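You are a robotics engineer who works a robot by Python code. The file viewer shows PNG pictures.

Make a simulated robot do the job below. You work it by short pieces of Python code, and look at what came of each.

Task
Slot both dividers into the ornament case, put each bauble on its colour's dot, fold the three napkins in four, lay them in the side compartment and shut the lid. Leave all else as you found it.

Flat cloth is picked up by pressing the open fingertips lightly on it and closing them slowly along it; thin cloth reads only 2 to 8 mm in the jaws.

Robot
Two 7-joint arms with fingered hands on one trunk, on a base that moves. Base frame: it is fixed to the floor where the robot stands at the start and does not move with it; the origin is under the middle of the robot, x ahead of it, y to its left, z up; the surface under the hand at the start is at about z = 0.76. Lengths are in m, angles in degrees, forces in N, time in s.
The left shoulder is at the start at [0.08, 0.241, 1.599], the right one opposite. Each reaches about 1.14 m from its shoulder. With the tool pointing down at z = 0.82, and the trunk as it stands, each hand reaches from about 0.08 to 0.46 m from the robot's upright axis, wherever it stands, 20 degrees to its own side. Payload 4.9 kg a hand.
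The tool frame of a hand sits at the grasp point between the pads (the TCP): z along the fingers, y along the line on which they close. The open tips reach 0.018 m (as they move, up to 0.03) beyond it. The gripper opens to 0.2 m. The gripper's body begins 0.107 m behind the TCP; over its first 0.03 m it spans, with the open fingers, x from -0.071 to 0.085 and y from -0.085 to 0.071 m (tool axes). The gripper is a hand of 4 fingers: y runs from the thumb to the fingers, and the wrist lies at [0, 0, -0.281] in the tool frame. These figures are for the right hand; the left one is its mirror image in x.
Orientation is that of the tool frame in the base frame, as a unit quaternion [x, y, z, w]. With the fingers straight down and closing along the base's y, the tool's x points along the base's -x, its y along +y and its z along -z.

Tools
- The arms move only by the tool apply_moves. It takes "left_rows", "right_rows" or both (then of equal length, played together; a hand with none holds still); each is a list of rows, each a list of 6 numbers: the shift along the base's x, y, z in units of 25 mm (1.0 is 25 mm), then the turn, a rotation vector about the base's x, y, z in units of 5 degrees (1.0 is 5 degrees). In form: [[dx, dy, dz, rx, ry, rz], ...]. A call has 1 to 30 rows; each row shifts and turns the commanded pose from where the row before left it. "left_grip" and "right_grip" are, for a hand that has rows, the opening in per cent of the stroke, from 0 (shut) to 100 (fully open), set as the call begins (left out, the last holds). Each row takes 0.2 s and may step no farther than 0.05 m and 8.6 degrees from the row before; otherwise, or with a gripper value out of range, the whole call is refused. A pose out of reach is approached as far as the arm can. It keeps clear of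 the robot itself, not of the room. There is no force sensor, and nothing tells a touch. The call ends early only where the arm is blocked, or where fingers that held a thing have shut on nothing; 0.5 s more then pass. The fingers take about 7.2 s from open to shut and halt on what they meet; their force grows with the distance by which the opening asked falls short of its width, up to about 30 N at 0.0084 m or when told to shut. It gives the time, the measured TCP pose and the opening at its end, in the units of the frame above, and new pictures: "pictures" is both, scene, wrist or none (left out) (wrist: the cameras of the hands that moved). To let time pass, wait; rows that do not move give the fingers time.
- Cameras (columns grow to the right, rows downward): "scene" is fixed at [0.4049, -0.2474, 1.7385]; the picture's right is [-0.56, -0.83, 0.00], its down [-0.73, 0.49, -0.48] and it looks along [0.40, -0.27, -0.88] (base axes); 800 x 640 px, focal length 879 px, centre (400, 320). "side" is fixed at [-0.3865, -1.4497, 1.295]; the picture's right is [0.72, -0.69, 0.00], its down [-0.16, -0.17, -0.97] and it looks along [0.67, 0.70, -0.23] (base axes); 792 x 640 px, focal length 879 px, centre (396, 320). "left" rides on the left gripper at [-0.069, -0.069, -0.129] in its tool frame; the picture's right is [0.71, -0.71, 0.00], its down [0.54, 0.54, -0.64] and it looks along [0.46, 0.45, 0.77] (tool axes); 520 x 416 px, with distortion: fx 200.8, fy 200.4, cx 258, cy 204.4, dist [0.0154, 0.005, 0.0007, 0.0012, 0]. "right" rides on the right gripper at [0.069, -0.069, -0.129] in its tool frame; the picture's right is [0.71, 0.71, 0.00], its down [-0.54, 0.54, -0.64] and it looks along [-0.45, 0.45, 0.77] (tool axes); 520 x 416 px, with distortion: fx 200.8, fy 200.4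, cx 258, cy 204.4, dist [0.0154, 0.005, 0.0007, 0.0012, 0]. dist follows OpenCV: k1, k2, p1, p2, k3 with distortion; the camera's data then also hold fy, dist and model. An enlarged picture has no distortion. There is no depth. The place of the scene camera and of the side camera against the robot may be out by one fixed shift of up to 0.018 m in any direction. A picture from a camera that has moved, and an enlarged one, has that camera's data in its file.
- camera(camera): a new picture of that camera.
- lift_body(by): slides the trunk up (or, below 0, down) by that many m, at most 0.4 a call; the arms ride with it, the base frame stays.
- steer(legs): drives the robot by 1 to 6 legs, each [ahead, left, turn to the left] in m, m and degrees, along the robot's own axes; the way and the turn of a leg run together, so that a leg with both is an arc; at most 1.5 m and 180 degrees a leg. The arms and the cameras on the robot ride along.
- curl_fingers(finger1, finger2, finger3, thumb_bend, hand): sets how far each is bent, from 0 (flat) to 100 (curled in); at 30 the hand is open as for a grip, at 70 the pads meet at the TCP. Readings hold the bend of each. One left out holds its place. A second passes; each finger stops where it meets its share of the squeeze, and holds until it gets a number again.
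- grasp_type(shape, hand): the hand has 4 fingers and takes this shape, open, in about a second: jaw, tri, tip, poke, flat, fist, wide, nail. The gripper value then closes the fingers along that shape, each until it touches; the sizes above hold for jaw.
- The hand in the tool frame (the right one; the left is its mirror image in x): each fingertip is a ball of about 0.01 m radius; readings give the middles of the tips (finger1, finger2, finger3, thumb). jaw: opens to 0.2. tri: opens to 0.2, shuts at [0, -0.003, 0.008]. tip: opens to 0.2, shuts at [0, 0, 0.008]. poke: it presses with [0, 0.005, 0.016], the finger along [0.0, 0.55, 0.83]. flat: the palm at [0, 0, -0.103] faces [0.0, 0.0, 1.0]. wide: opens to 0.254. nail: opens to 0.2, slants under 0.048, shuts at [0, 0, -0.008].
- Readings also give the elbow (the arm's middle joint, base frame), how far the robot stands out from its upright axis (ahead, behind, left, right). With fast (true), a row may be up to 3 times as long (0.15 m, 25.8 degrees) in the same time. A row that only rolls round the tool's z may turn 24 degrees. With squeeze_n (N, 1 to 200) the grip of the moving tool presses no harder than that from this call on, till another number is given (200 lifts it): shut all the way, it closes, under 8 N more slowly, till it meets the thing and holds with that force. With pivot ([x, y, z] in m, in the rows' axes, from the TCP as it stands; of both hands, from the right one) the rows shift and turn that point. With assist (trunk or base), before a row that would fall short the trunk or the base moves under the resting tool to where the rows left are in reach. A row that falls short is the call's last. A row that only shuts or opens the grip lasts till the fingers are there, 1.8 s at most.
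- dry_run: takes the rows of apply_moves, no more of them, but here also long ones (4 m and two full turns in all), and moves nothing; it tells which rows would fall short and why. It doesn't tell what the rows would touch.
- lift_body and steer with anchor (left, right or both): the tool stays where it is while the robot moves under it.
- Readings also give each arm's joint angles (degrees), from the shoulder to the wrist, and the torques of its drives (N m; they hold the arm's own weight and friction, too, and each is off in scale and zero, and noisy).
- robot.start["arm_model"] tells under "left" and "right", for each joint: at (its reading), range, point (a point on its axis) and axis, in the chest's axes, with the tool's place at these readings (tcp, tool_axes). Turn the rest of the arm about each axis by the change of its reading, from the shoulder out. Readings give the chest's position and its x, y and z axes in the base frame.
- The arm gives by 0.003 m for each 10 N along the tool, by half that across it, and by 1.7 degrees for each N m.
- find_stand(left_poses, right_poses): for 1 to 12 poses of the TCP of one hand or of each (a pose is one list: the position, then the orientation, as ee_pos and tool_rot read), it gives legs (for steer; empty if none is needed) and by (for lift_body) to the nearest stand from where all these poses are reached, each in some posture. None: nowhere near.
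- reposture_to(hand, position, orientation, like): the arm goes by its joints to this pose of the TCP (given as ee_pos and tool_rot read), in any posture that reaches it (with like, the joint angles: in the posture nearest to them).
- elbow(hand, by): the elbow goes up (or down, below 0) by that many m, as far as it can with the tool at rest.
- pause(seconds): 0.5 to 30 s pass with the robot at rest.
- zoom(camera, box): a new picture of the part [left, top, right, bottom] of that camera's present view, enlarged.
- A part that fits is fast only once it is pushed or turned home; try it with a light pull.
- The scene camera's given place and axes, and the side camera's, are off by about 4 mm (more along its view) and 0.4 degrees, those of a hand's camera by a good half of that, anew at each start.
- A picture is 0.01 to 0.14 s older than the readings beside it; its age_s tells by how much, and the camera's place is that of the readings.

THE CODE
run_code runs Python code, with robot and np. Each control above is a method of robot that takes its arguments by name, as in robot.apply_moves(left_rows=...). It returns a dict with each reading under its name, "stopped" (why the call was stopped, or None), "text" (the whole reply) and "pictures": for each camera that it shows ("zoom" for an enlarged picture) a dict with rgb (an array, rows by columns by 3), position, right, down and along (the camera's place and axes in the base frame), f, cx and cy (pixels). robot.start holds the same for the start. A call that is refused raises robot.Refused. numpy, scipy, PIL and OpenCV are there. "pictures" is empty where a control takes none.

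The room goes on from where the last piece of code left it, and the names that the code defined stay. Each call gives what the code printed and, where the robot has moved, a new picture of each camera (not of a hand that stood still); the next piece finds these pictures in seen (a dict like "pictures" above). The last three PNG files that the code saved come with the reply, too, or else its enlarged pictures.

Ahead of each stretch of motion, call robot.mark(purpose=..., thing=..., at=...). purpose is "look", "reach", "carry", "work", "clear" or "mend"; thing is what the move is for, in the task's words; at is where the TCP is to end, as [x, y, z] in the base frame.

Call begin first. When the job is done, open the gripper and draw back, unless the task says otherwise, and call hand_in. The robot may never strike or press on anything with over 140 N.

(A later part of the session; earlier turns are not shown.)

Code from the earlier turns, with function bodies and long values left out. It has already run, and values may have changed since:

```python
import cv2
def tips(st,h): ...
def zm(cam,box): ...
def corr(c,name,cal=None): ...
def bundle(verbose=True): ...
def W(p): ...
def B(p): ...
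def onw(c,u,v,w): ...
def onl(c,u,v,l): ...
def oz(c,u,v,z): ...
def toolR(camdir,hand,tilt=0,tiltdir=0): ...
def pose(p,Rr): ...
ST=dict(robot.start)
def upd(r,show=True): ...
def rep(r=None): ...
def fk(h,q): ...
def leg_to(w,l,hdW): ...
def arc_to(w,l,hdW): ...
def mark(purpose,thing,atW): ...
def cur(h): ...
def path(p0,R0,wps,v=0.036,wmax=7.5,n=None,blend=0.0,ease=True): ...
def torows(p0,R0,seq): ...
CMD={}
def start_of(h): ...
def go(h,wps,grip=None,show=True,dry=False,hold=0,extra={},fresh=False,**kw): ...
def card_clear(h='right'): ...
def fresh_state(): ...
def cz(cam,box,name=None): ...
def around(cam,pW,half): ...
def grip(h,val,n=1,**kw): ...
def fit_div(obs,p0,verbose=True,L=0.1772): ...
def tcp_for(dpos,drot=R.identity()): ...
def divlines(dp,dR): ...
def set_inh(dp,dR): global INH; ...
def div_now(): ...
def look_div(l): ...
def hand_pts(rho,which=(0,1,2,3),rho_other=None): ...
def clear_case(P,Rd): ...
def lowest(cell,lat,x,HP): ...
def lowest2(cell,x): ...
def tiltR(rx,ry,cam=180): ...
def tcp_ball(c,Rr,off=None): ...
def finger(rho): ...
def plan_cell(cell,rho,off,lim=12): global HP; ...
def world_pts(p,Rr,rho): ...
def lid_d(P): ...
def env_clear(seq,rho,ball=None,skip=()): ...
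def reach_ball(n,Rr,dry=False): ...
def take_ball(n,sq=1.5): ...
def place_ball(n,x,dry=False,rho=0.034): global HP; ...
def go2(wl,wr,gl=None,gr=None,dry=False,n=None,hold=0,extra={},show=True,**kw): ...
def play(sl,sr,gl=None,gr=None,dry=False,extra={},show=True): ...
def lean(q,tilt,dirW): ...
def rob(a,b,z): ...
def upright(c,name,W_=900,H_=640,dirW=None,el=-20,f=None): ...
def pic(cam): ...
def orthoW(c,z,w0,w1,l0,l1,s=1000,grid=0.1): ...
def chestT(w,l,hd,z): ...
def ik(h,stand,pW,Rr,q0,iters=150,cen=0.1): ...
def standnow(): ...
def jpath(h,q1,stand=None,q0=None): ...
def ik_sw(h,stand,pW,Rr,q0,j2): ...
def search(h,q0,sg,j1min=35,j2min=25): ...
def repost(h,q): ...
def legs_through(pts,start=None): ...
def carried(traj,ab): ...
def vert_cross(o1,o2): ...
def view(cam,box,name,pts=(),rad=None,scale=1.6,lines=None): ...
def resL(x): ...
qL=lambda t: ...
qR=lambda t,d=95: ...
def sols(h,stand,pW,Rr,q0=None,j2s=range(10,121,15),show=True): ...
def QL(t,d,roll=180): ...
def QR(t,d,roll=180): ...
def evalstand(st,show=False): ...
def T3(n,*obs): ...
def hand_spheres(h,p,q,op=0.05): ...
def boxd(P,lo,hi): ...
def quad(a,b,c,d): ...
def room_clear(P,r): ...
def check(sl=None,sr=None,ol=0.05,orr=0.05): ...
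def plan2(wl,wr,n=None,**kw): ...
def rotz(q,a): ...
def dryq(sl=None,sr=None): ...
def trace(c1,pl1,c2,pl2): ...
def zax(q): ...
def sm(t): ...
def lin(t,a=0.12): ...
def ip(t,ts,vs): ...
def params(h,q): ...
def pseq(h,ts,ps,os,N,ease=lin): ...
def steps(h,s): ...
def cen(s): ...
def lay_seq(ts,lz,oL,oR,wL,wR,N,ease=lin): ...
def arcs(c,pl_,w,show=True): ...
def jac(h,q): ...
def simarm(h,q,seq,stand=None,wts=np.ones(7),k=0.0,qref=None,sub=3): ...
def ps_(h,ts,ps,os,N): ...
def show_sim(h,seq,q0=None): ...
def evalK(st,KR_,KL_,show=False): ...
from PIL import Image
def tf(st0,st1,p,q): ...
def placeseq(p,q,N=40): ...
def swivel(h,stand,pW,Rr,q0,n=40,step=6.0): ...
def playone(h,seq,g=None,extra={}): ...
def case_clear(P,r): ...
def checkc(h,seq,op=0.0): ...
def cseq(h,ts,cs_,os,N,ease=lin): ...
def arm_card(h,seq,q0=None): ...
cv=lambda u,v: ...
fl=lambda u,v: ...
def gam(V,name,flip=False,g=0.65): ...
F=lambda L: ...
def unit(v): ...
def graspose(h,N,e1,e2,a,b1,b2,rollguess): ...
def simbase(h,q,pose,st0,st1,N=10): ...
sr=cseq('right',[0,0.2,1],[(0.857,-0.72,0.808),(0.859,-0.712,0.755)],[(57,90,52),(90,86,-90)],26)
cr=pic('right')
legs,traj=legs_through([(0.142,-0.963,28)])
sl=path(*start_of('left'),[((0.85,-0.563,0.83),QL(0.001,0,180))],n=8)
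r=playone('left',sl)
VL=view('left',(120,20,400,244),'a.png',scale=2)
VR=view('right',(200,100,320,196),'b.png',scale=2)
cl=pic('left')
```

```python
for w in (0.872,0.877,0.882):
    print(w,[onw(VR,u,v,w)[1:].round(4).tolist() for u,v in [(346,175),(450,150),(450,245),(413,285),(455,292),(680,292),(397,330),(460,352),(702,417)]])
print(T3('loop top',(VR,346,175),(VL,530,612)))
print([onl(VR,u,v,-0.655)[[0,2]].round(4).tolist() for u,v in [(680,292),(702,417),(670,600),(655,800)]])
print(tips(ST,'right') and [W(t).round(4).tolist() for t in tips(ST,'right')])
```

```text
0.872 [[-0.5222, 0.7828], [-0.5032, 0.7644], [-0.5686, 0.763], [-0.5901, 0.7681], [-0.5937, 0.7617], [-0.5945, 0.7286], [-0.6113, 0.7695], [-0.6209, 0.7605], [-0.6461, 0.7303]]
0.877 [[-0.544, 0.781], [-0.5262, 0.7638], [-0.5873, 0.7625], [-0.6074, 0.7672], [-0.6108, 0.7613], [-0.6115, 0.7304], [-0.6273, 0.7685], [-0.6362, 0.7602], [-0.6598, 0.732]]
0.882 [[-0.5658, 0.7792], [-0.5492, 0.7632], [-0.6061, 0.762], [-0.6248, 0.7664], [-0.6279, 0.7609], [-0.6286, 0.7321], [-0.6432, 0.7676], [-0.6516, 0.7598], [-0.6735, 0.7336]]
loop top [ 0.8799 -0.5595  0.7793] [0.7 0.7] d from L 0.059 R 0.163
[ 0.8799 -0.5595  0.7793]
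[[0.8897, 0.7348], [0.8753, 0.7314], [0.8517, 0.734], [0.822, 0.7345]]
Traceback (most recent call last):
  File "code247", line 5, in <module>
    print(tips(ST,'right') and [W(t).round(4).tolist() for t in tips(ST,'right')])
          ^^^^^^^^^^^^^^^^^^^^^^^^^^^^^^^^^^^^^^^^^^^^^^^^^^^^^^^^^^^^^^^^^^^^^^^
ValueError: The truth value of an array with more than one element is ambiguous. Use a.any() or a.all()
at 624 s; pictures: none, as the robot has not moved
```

```python
QS=QR(90,87,-90);QV=QL(0.001,0,180)
sl,sr=plan2([((0.853,-0.561,0.7985),QV)],[((0.853,-0.685,0.7465),QS),((0.853,-0.652,0.7465),QS)],n=7)
check(sl,sr,0.05,0.081);show_sim('left',sl)
r=play(sl,sr,gl=24)
VR=view('right',(190,100,330,240),'b.png',scale=2);gam(VR,'b.png')
print([W(t).round(4).tolist() for t in tips(ST,'right')])
```

```text
clear: {'Ltable': (0.019, 6), 'Rtable': (0.009, 6), 'LR': (0.033, 6)}
left end [   5.   70. -100.   42.   84.  -69.  -33.] elbow [ 0.47 -0.52  1.23] min margin [100.  52.  47.  40.  80.  44. 139.] J2 range 70.0 72.0
ok t 626.8 chest 1.3914
  left tcp [ 0.8539 -0.5612  0.7989] err mm [ 0.9 -0.2  0.4] rot 0.3 grip 0.0475 elbow [ 0.467 -0.51   1.238] q [6.5, 70.9, -101.3, 45.7, 83.2, -68.6, -30.9]
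  right tcp [ 0.8535 -0.6527  0.7464] err mm [ 0.5 -0.7 -0.1] rot 0.3 grip 0.0813 elbow [ 0.526 -1.056  0.998] q [4.6, 23.6, 3.3, 35.3, 101.7, -69.3, 101.0]
[[0.8893, -0.6468, 0.7116], [0.8188, -0.6433, 0.7109], [0.819, -0.6419, 0.7812], [0.8896, -0.6468, 0.7821]]
at 627 s; pictures: scene, right, left, side, b.png
```

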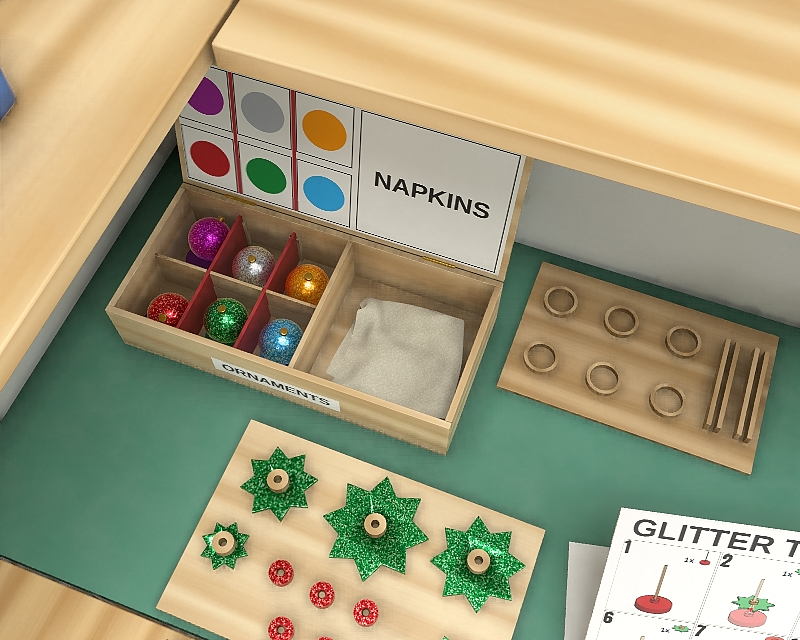

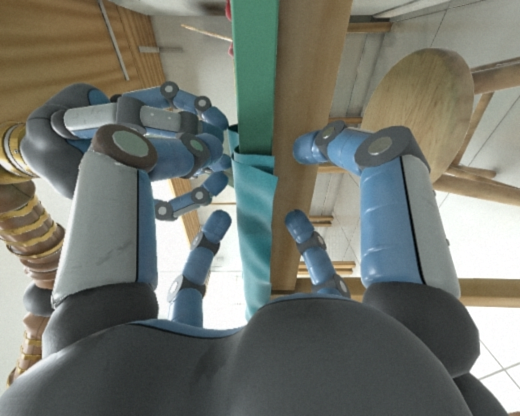

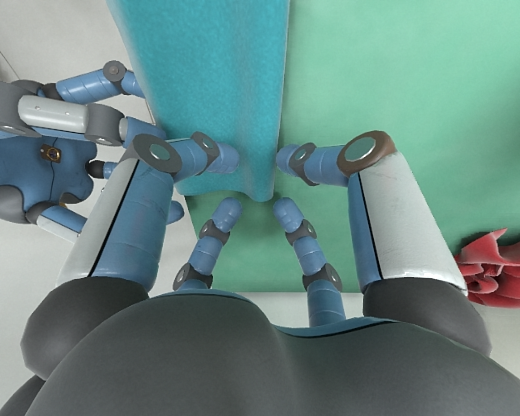

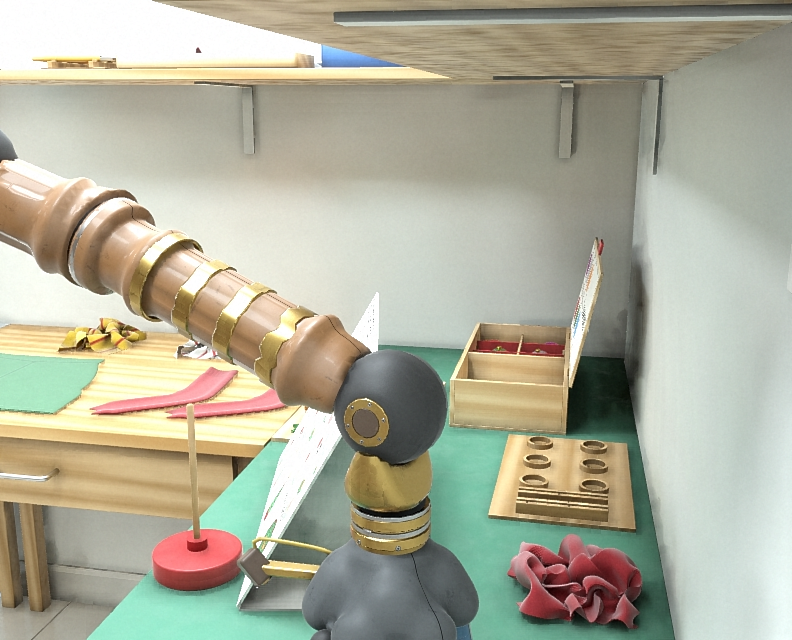

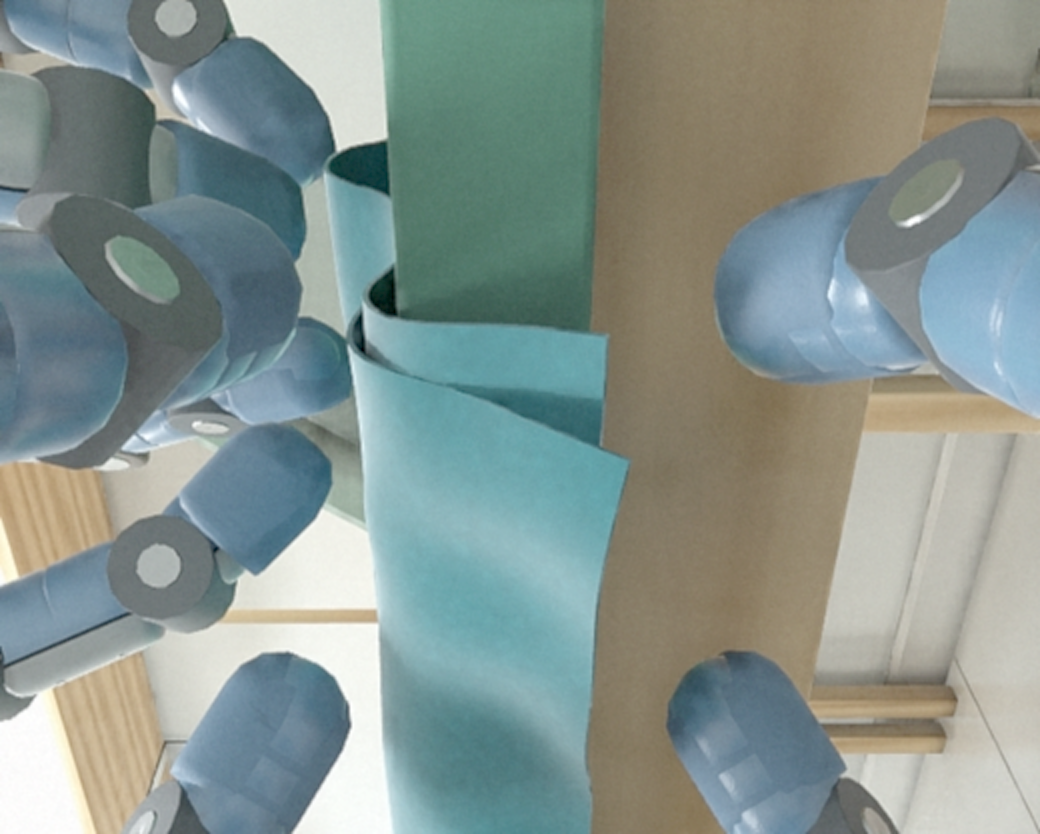

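```python
def scoop(w,Q,rows=15,l0=-0.652,z0=0.7465):
    ts=[0,4/rows,7.7/rows,13/rows,1]
    ps=[start_of('right')[0],(w,-0.655,0.7505),(w,-0.660,0.7535),(w,-0.666,0.761),(w,-0.666,0.762)]
    return [(ip(i/rows,ts,ps),Q) for i in range(1,rows+1)]
sr=scoop(0.853,QS)
r=playone('right',sr,g=0,extra=dict(squeeze_n=12))
VR=view('right',(190,100,330,240),'b.png',scale=2);gam(VR,'b.png')
VL=view('left',(60,60,340,284),'a.png',scale=2);gam(VL,'a.png')
print(ST['right_bend'],[W(t).round(4).tolist() for t in tips(ST,'right')])
```

```text
ok t 630.3 right tcp [ 0.8532 -0.6666  0.7622] err mm [ 0.2 -0.6  0.2] grip 0.0008 elbow [ 0.504 -1.07   0.986] q [5.8, 20.1, 2.8, 43.7, 99.7, -69.4, 106.3] chest 1.3914
[66.0, 60.0, 66.0, 70.0] [[0.8638, -0.6571, 0.7489], [0.8292, -0.6575, 0.7378], [0.8442, -0.6528, 0.7704], [0.8595, -0.6559, 0.7679]]
at 632 s; pictures: scene, right, side, b.png, a.png
```

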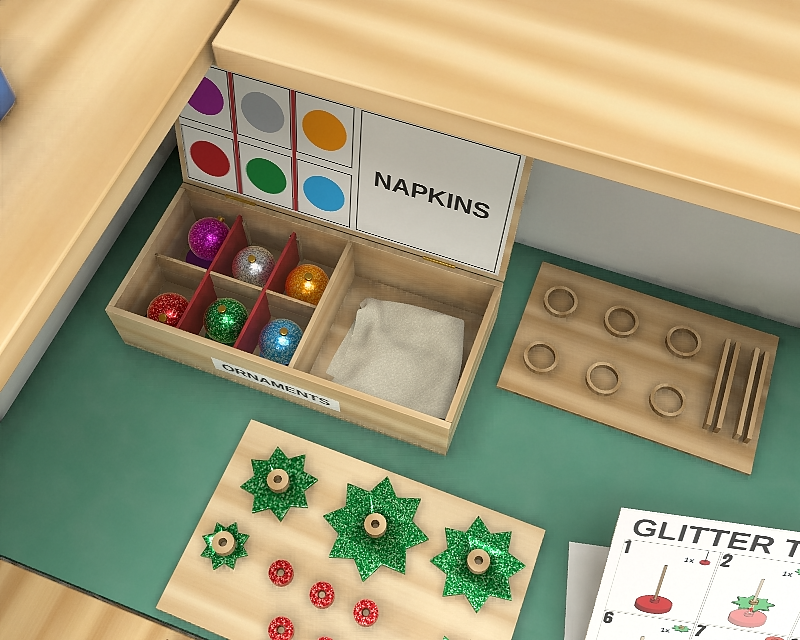

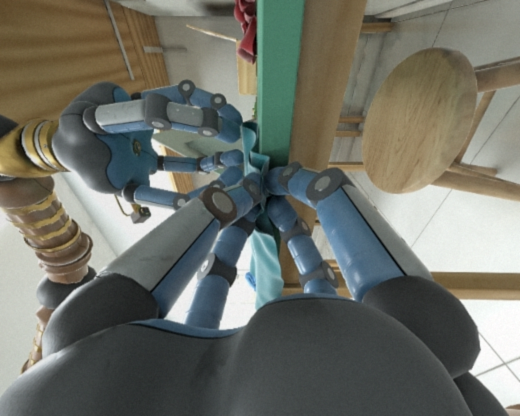

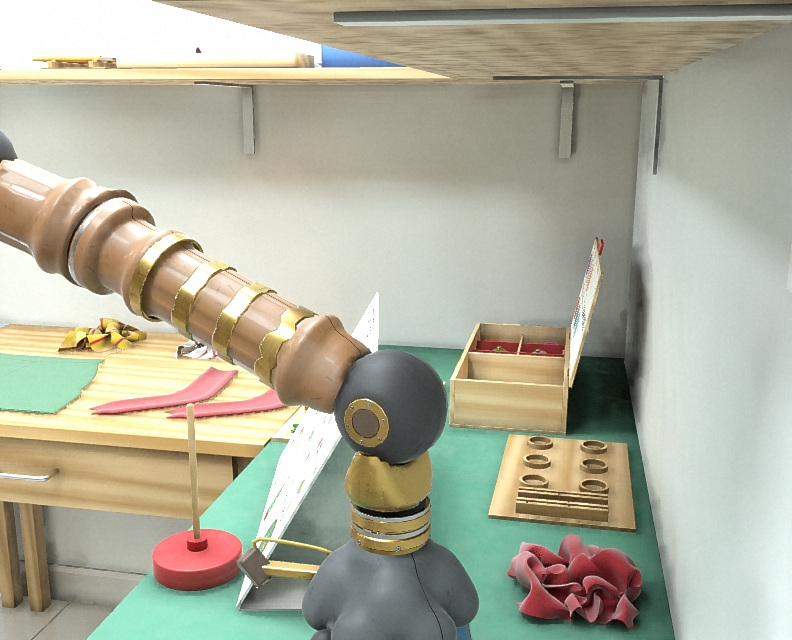

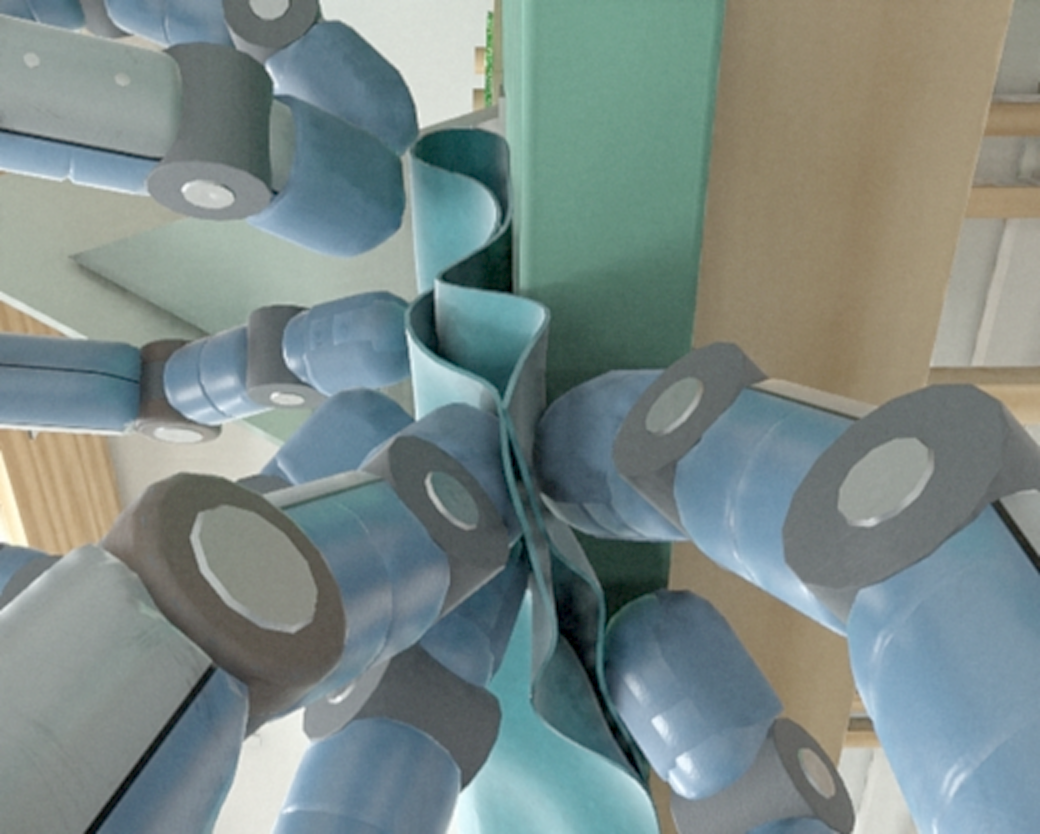

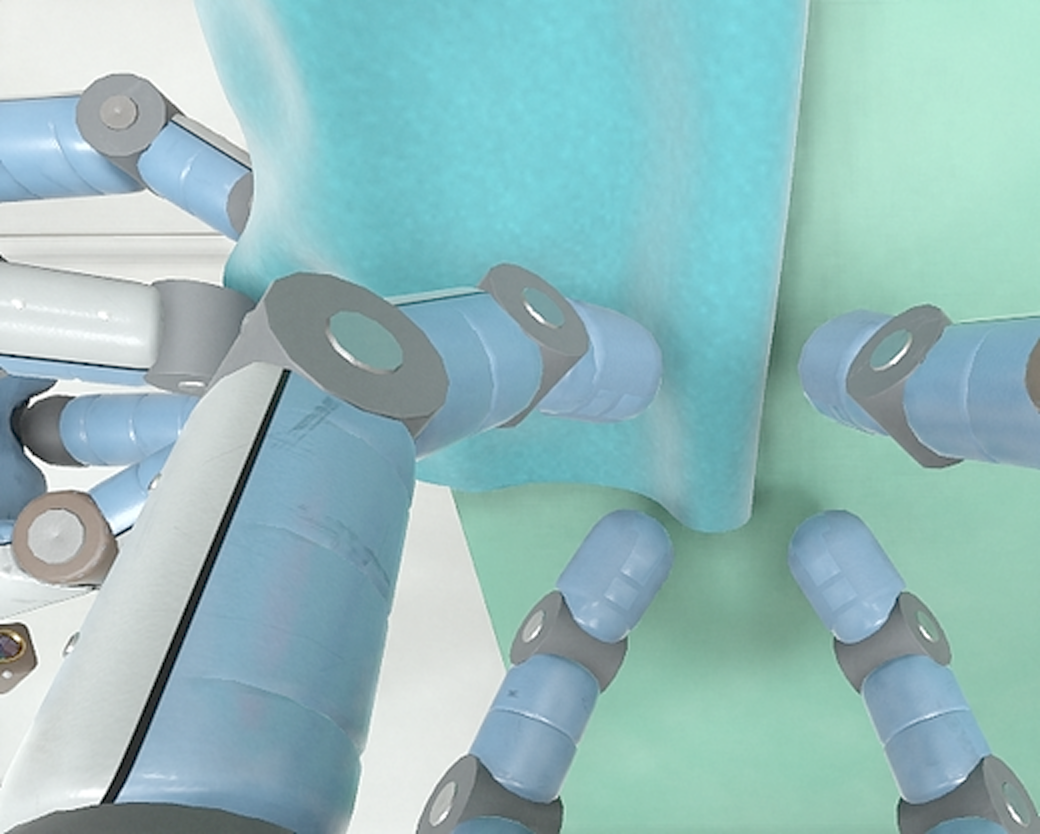

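```python
sl,sr=plan2([((0.853,-0.561,0.7825),QV)],[((0.853,-0.665,0.783),QS)],n=4)
check(sl,sr,0.048,0.02)
r=play(sl,sr)
r=grip('left',0,squeeze_n=12)
VR=view('right',(190,90,330,230),'b.png',scale=2);gam(VR,'b.png')
VL=view('left',(100,60,380,284),'a.png',scale=2);gam(VL,'a.png')
print(ST['right_bend'],[W(t).round(4).tolist() for t in tips(ST,'right')])
```

```text
clear: {'Ltable': (0.003, 3), 'Rtable': (0.005, 1), 'LR': (0.041, 3)}
ok t 632.7 chest 1.3914
  left tcp [ 0.8545 -0.5613  0.782 ] err mm [ 1.5 -0.3 -0.5] rot 0.3 grip 0.0475 elbow [ 0.469 -0.522  1.227] q [5.0, 69.4, -100.7, 42.3, 83.0, -67.7, -32.7]
  right tcp [ 0.8531 -0.666   0.7832] err mm [ 0.1 -1.   0.2] rot 0.1 grip 0.0 elbow [ 0.489 -1.075  0.978] q [5.8, 17.8, 2.4, 50.5, 98.3, -68.4, 111.1]
None t 635.2 tcp [ 0.8546 -0.562   0.7838] grip 0.0 [68.0, 69.0, 68.0, 70.0] [[-0.0127, 0.003, 0.0105], [-0.0011, 0.0111, 0.0105], [0.0107, -0.0015, 0.0107], [-0.0003, -0.0104, 0.0097]]
[67.0, 66.0, 68.0, 70.0] [[0.8597, -0.6573, 0.7684], [0.8381, -0.6603, 0.7669], [0.8424, -0.6551, 0.7861], [0.8557, -0.656, 0.7852]]
at 635 s; pictures: scene, right, left, side, b.png, a.png
```

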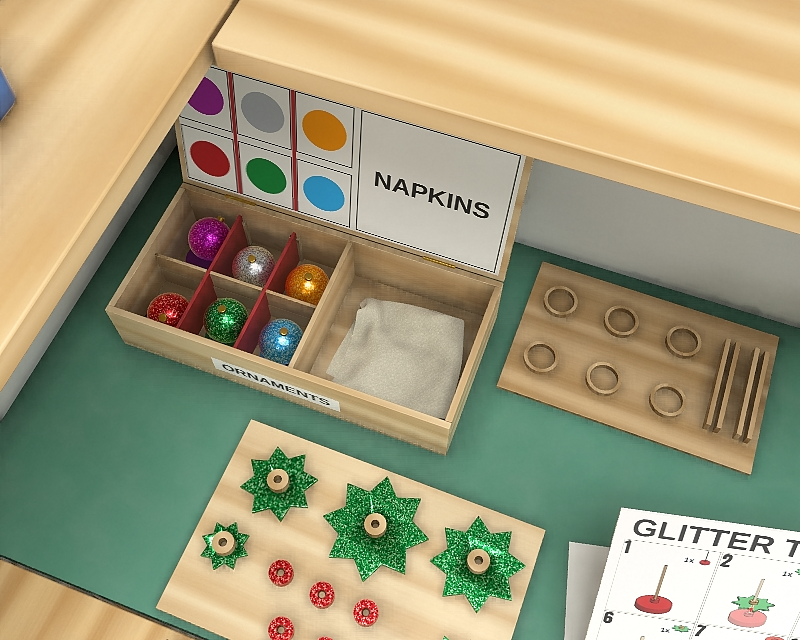

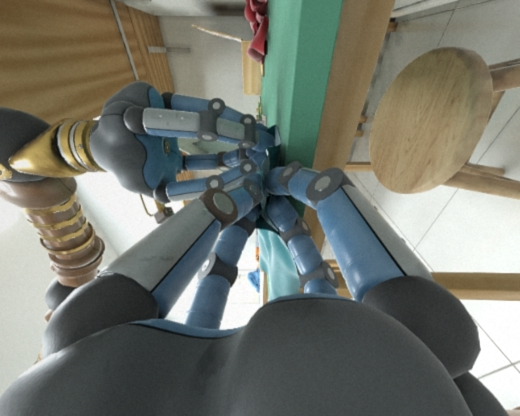

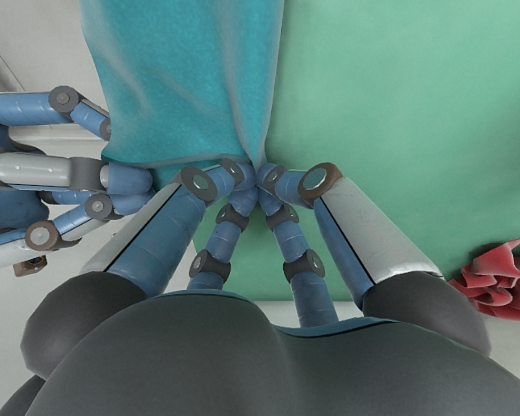

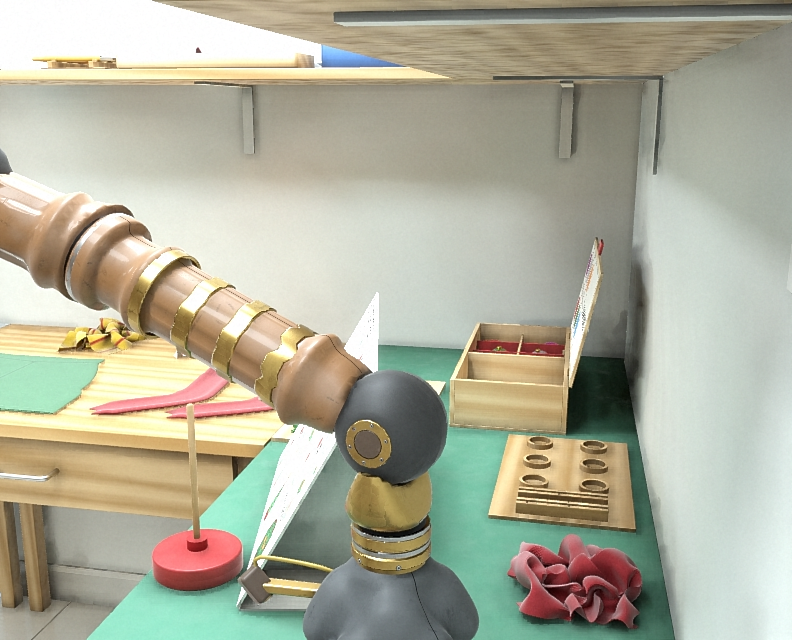

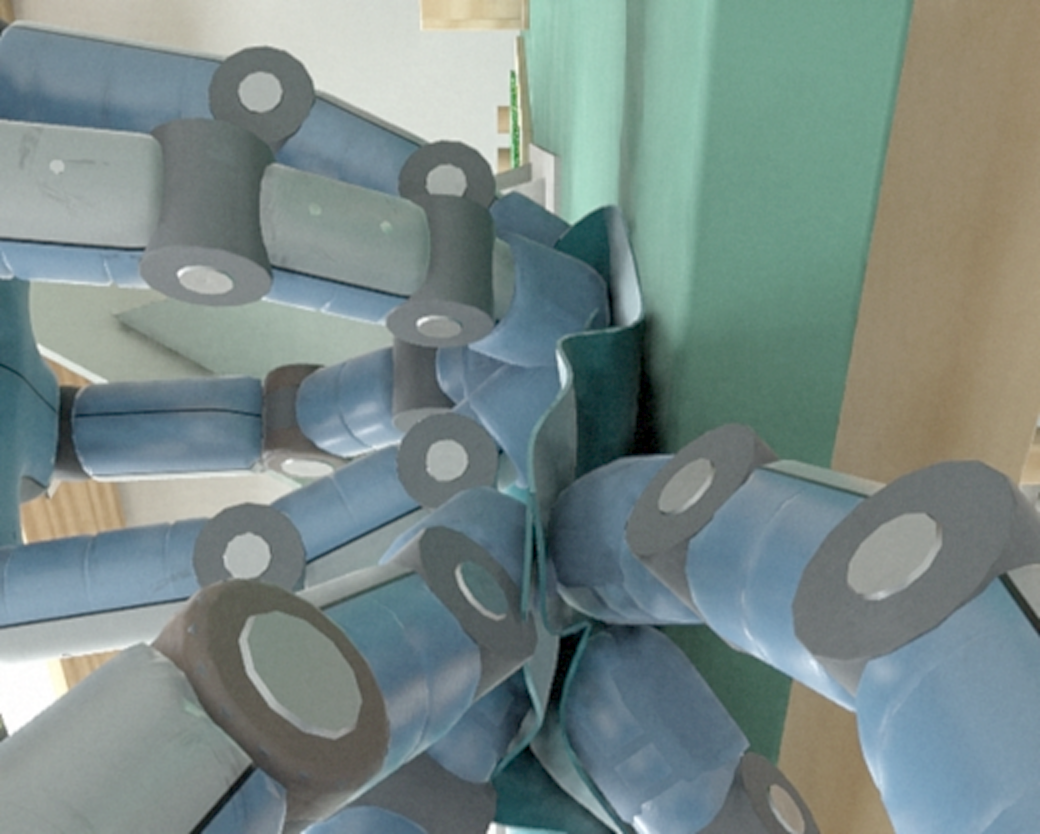

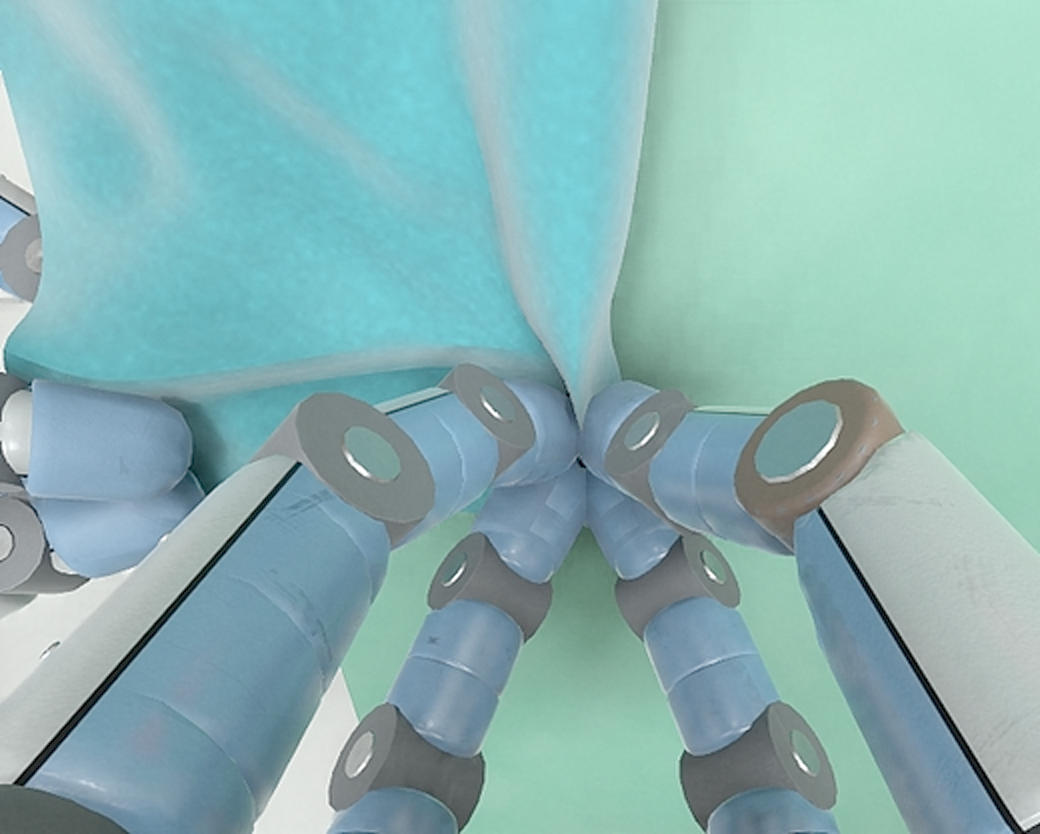

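```python
tt=np.array([0,0.14,0.31,0.5,0.69,0.86,1])
zs=[0.812,0.84,0.852,0.842,0.817,0.796]
def arcw(w0,w1): return [w0+(w1-w0)*f for f in (0.043,0.19,0.435,0.694,0.897,1)]
pl,ql=start_of('left');pr,qr=start_of('right')
lL=[-0.561,-0.56,-0.559,-0.558,-0.557,-0.556];lR=[-0.665,-0.664,-0.663,-0.662,-0.6615,-0.661]
N=26
SL=pseq('left',tt,[pl]+[(w,l,z) for w,l,z in zip(arcw(0.853,0.631),lL,zs)],[(0.001+45*t**1.2,0,180) for t in tt],N)
SR=pseq('right',tt,[pr]+[(w,l,z) for w,l,z in zip(arcw(0.853,0.647),lR,[0.806,0.834,0.846,0.837,0.813,0.794])],[(90-25*t,87,-90+165*t) for t in tt],N)
print(steps('left',SL),steps('right',SR));check(SL,SR,0.0,0.0);show_sim('left',SL);show_sim('right',SR)
assert steps('right',SR)[1]<8.5
mark('work','blue napkin',(0.647,-0.661,0.794))
r=play(SL[:13],SR[:13])
cr=pic('right');upright(cr,'a.png',dirW=90,el=-35,f=380)
cl=pic('left');upright(cl,'b.png',dirW=0,el=-55,f=380)
```

```text
(np.float64(0.014), np.float64(2.3)) (np.float64(0.013), np.float64(7.3))
clear: {'Ltable': (0.005, 0), 'Rtable': (0.012, 0), 'LR': (0.05, 25)}
left end [  67.   58. -127.  113.    6.  -43.   12.] elbow [ 0.1  -0.35  1.13] min margin [ 40.  50.  20.  34.  80.  47. 138.] J2 range 58.0 74.0
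right end [ -1.  -9.  -5. 100.  58. -57. -11.] elbow [ 0.29 -1.15  0.94] min margin [101.  57. 142.  45.  65.  46.  63.] J2 range -9.0 19.0
ok t 638.9 chest 1.3924
  left tcp [ 0.7566 -0.5597  0.8523] err mm [ 0.2 -0.7  0.3] rot 0.3 grip 0.0 elbow [ 0.33  -0.352  1.263] q [34.6, 75.1, -110.9, 95.2, 57.8, -56.3, -0.1]
  right tcp [ 0.7633 -0.6633  0.8461] err mm [-0.1 -0.3  0.1] rot 0.5 grip 0.0 elbow [ 0.374 -1.118  0.947] q [4.5, 1.6, -2.1, 88.7, 76.3, -62.2, 59.3]
at 639 s; pictures: scene, right, left, side, a.png, b.png
```

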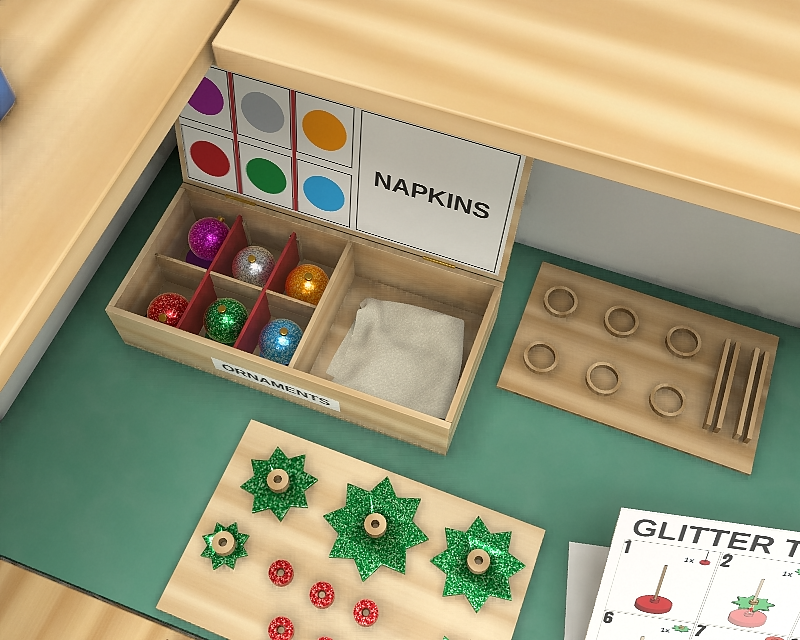

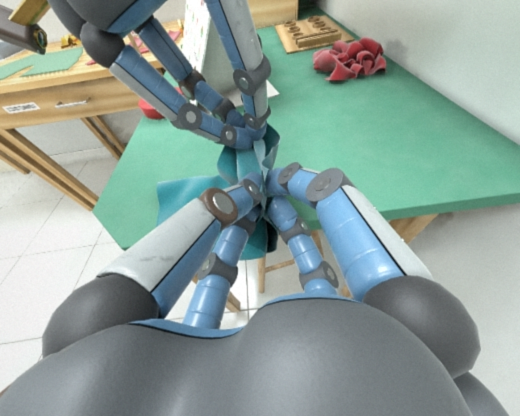

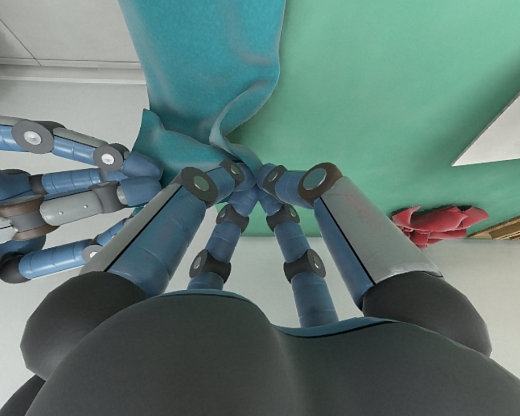

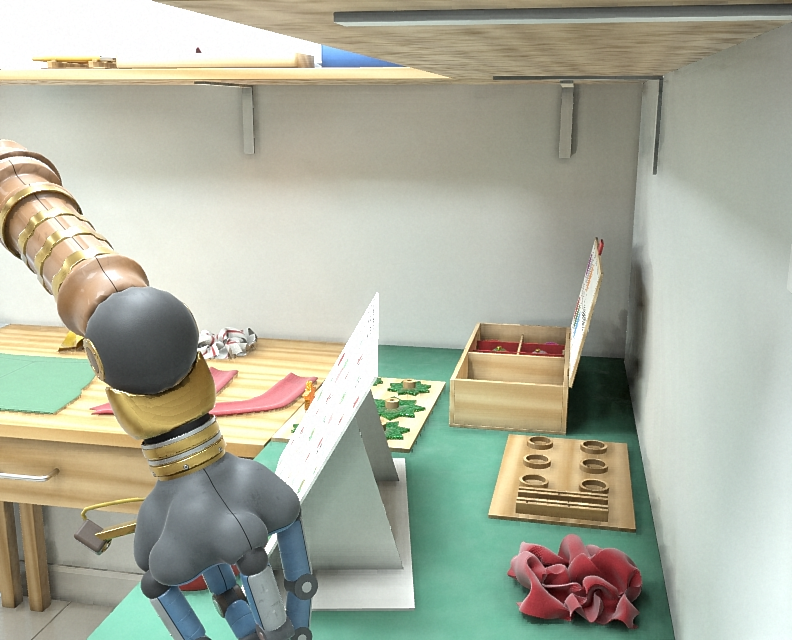

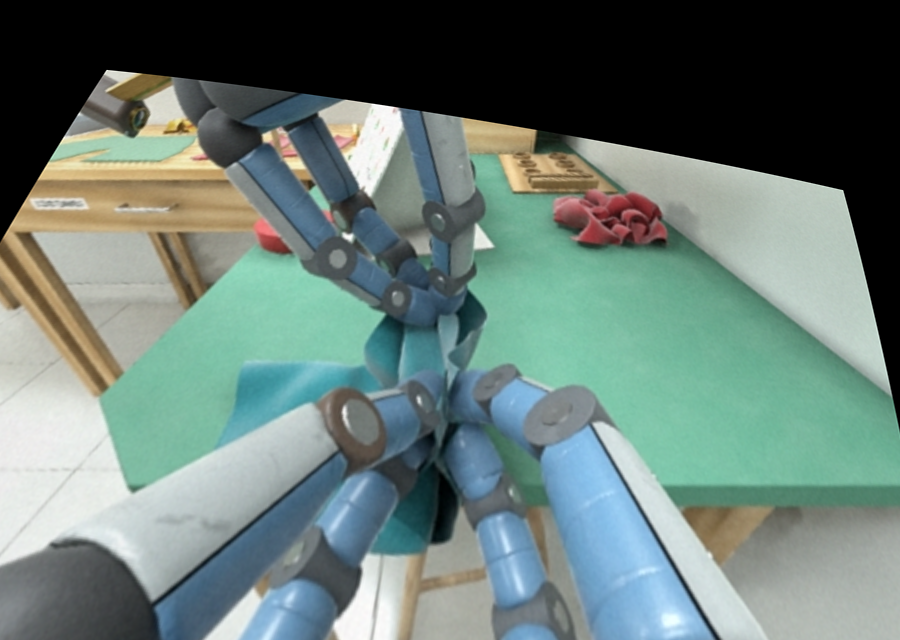

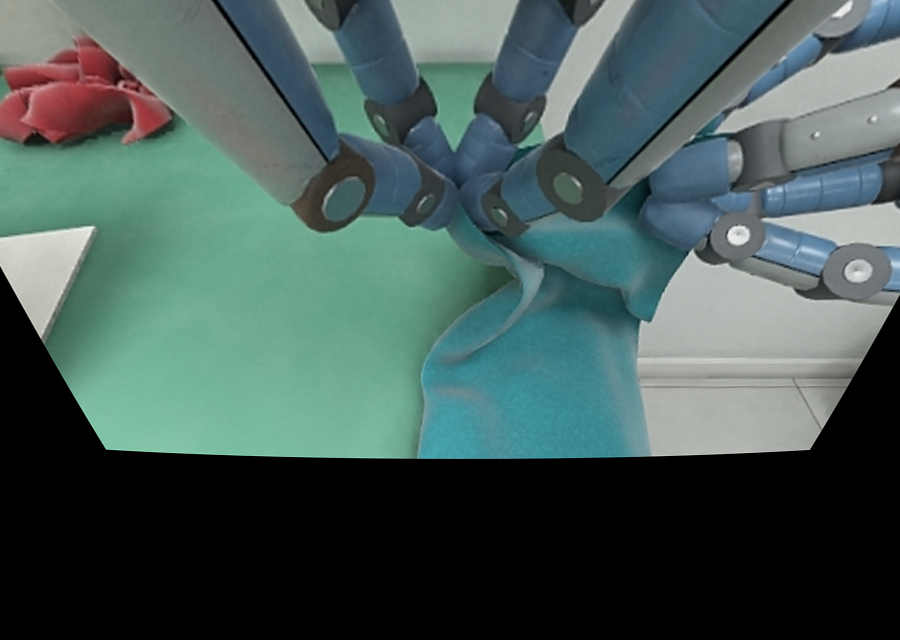

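```python
tt=[0,0.25,0.48,0.75,1]
pl,ql=start_of('left');pr,qr=start_of('right');oL0=params('left',ql);oR0=params('right',qr);oR0=(oR0[0],oR0[1],oR0[2]-360 if oR0[2]>180 else oR0[2]);print(oL0,oR0)
SL=pseq('left',tt,[pl,(0.738,-0.557,0.884),(0.697,-0.556,0.877),(0.653,-0.555,0.843),(0.631,-0.555,0.798)],[oL0,(25,0,180),(32,0,180),(39,0,180),(45,0,180)],16)
SR=pseq('right',tt,[pr,(0.748,-0.662,0.870),(0.71,-0.661,0.864),(0.669,-0.661,0.834),(0.647,-0.661,0.795)],[oR0,(75,87,8),(72,87,30),(68,87,55),(65,87,75)],16)
print(steps('left',SL),steps('right',SR));check(SL,SR,0.0,0.0)
r=play(SL[:7],SR[:7])
cl=pic('left');upright(cl,'b.png',dirW=0,el=-45,f=380)
cr=pic('right');upright(cr,'a.png',dirW=80,el=-35,f=380)
```

```text
(np.float64(19.58838767416276), np.float64(7.809591986342563e-15), np.float64(180.0)) (np.float64(77.5), np.float64(87.00000000000001), np.float64(-7.500000000000057))
(np.float64(0.016), np.float64(2.3)) (np.float64(0.014), np.float64(7.3))
clear: {'Ltable': (0.016, 15), 'Rtable': (0.018, 15), 'LR': (0.051, 13)}
ok t 640.8 chest 1.3915
  left tcp [ 0.7069 -0.5564  0.8803] err mm [ 0.4 -0.2  0.9] rot 0.4 grip 0.0 elbow [ 0.247 -0.317  1.248] q [46.5, 73.5, -113.9, 110.9, 39.6, -54.1, 9.6]
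  right tcp [ 0.7182 -0.6613  0.866 ] err mm [-0.7 -0.2 -0. ] rot 0.1 grip 0.0 elbow [ 0.339 -1.131  0.943] q [2.9, -3.2, -3.6, 100.0, 66.4, -62.4, 37.3]
at 642 s; pictures: scene, right, left, side, b.png, a.png
```

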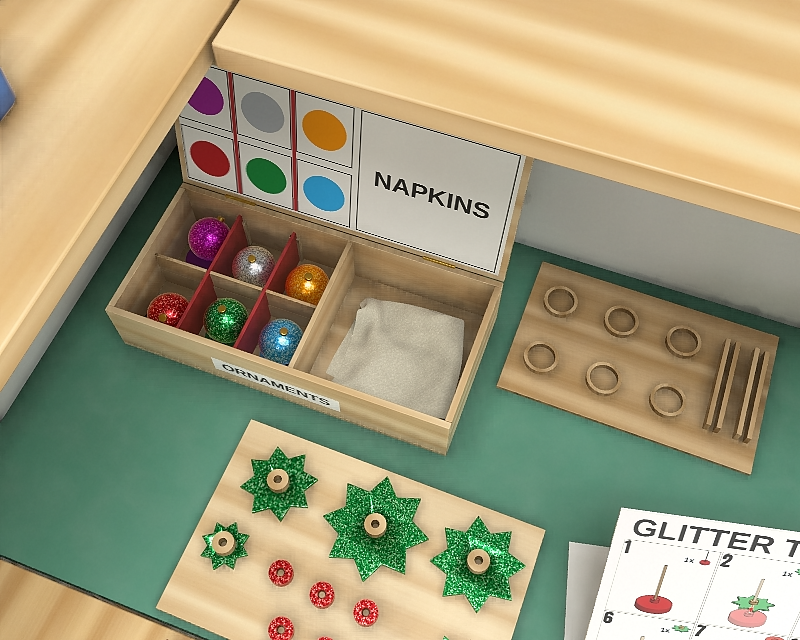

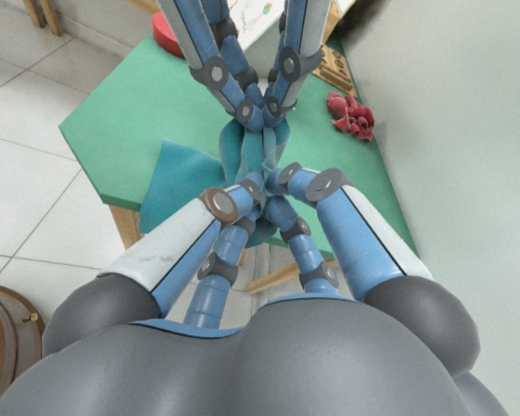

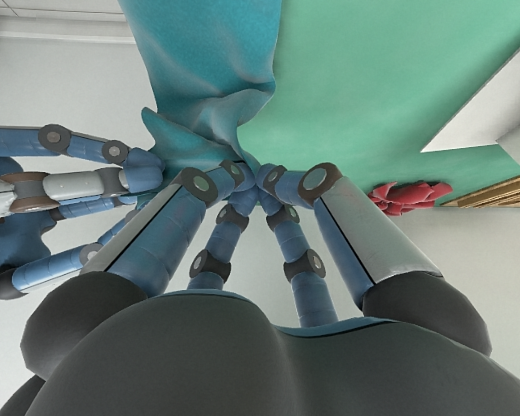

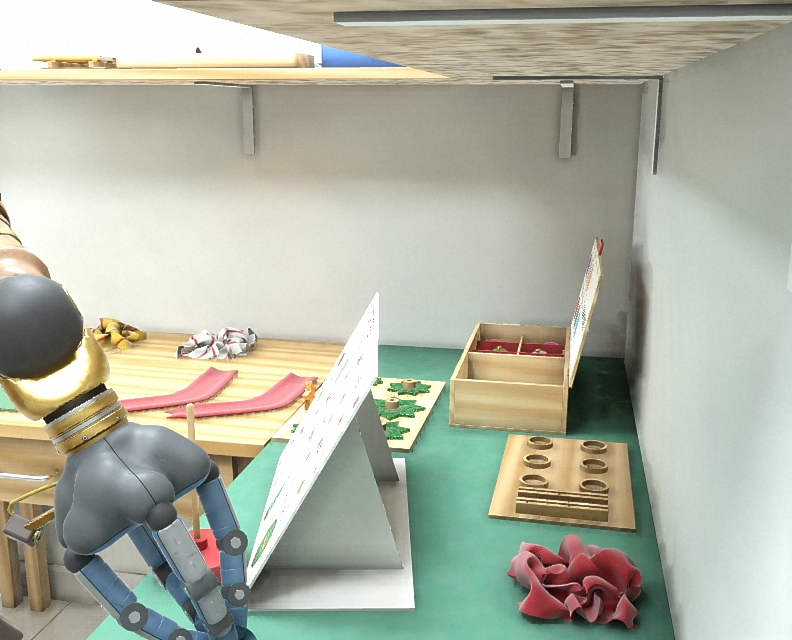

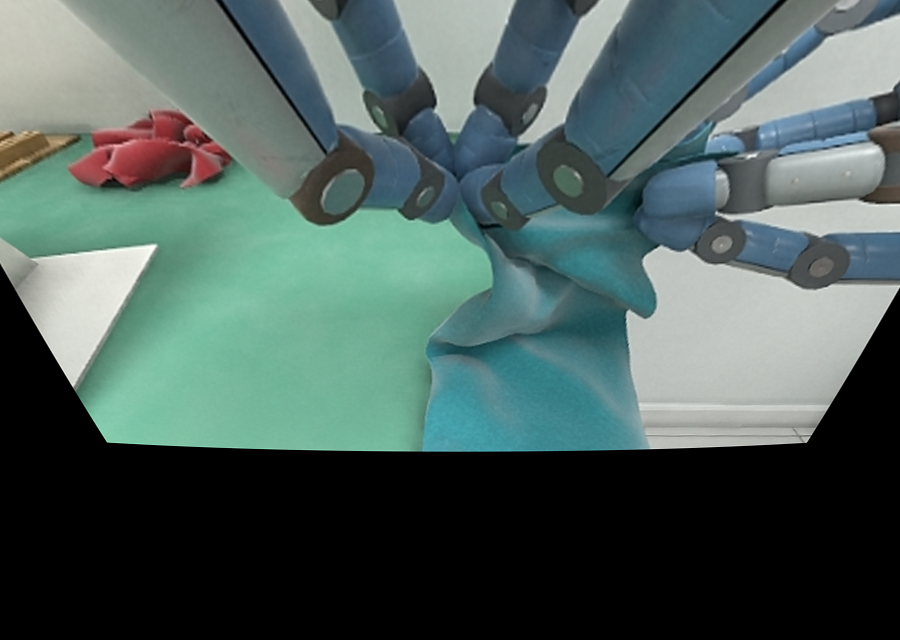

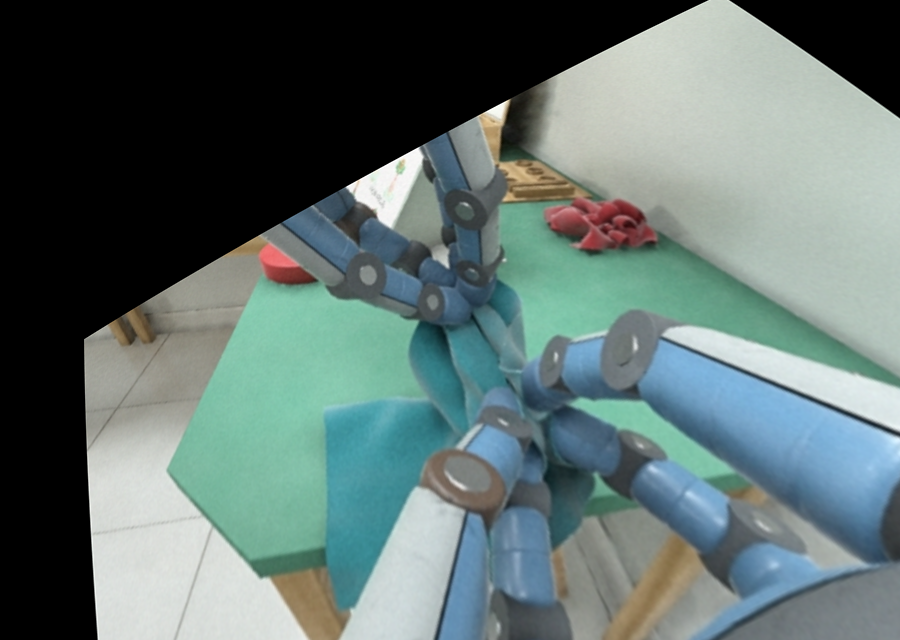

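```python
VL=view('left',(130,50,320,202),'a.png',scale=2);gam(VL,'a.png',True)
VR=view('right',(130,90,330,260),'b.png',scale=2);gam(VR,'b.png')
cr=pic('right');Image.fromarray(orthoW(cr,0.766,0.56,0.82,-0.70,-0.50,s=3500,grid=0.025)).save('c.png')
```

```text
at 642 s; pictures: a.png, b.png, c.png
```

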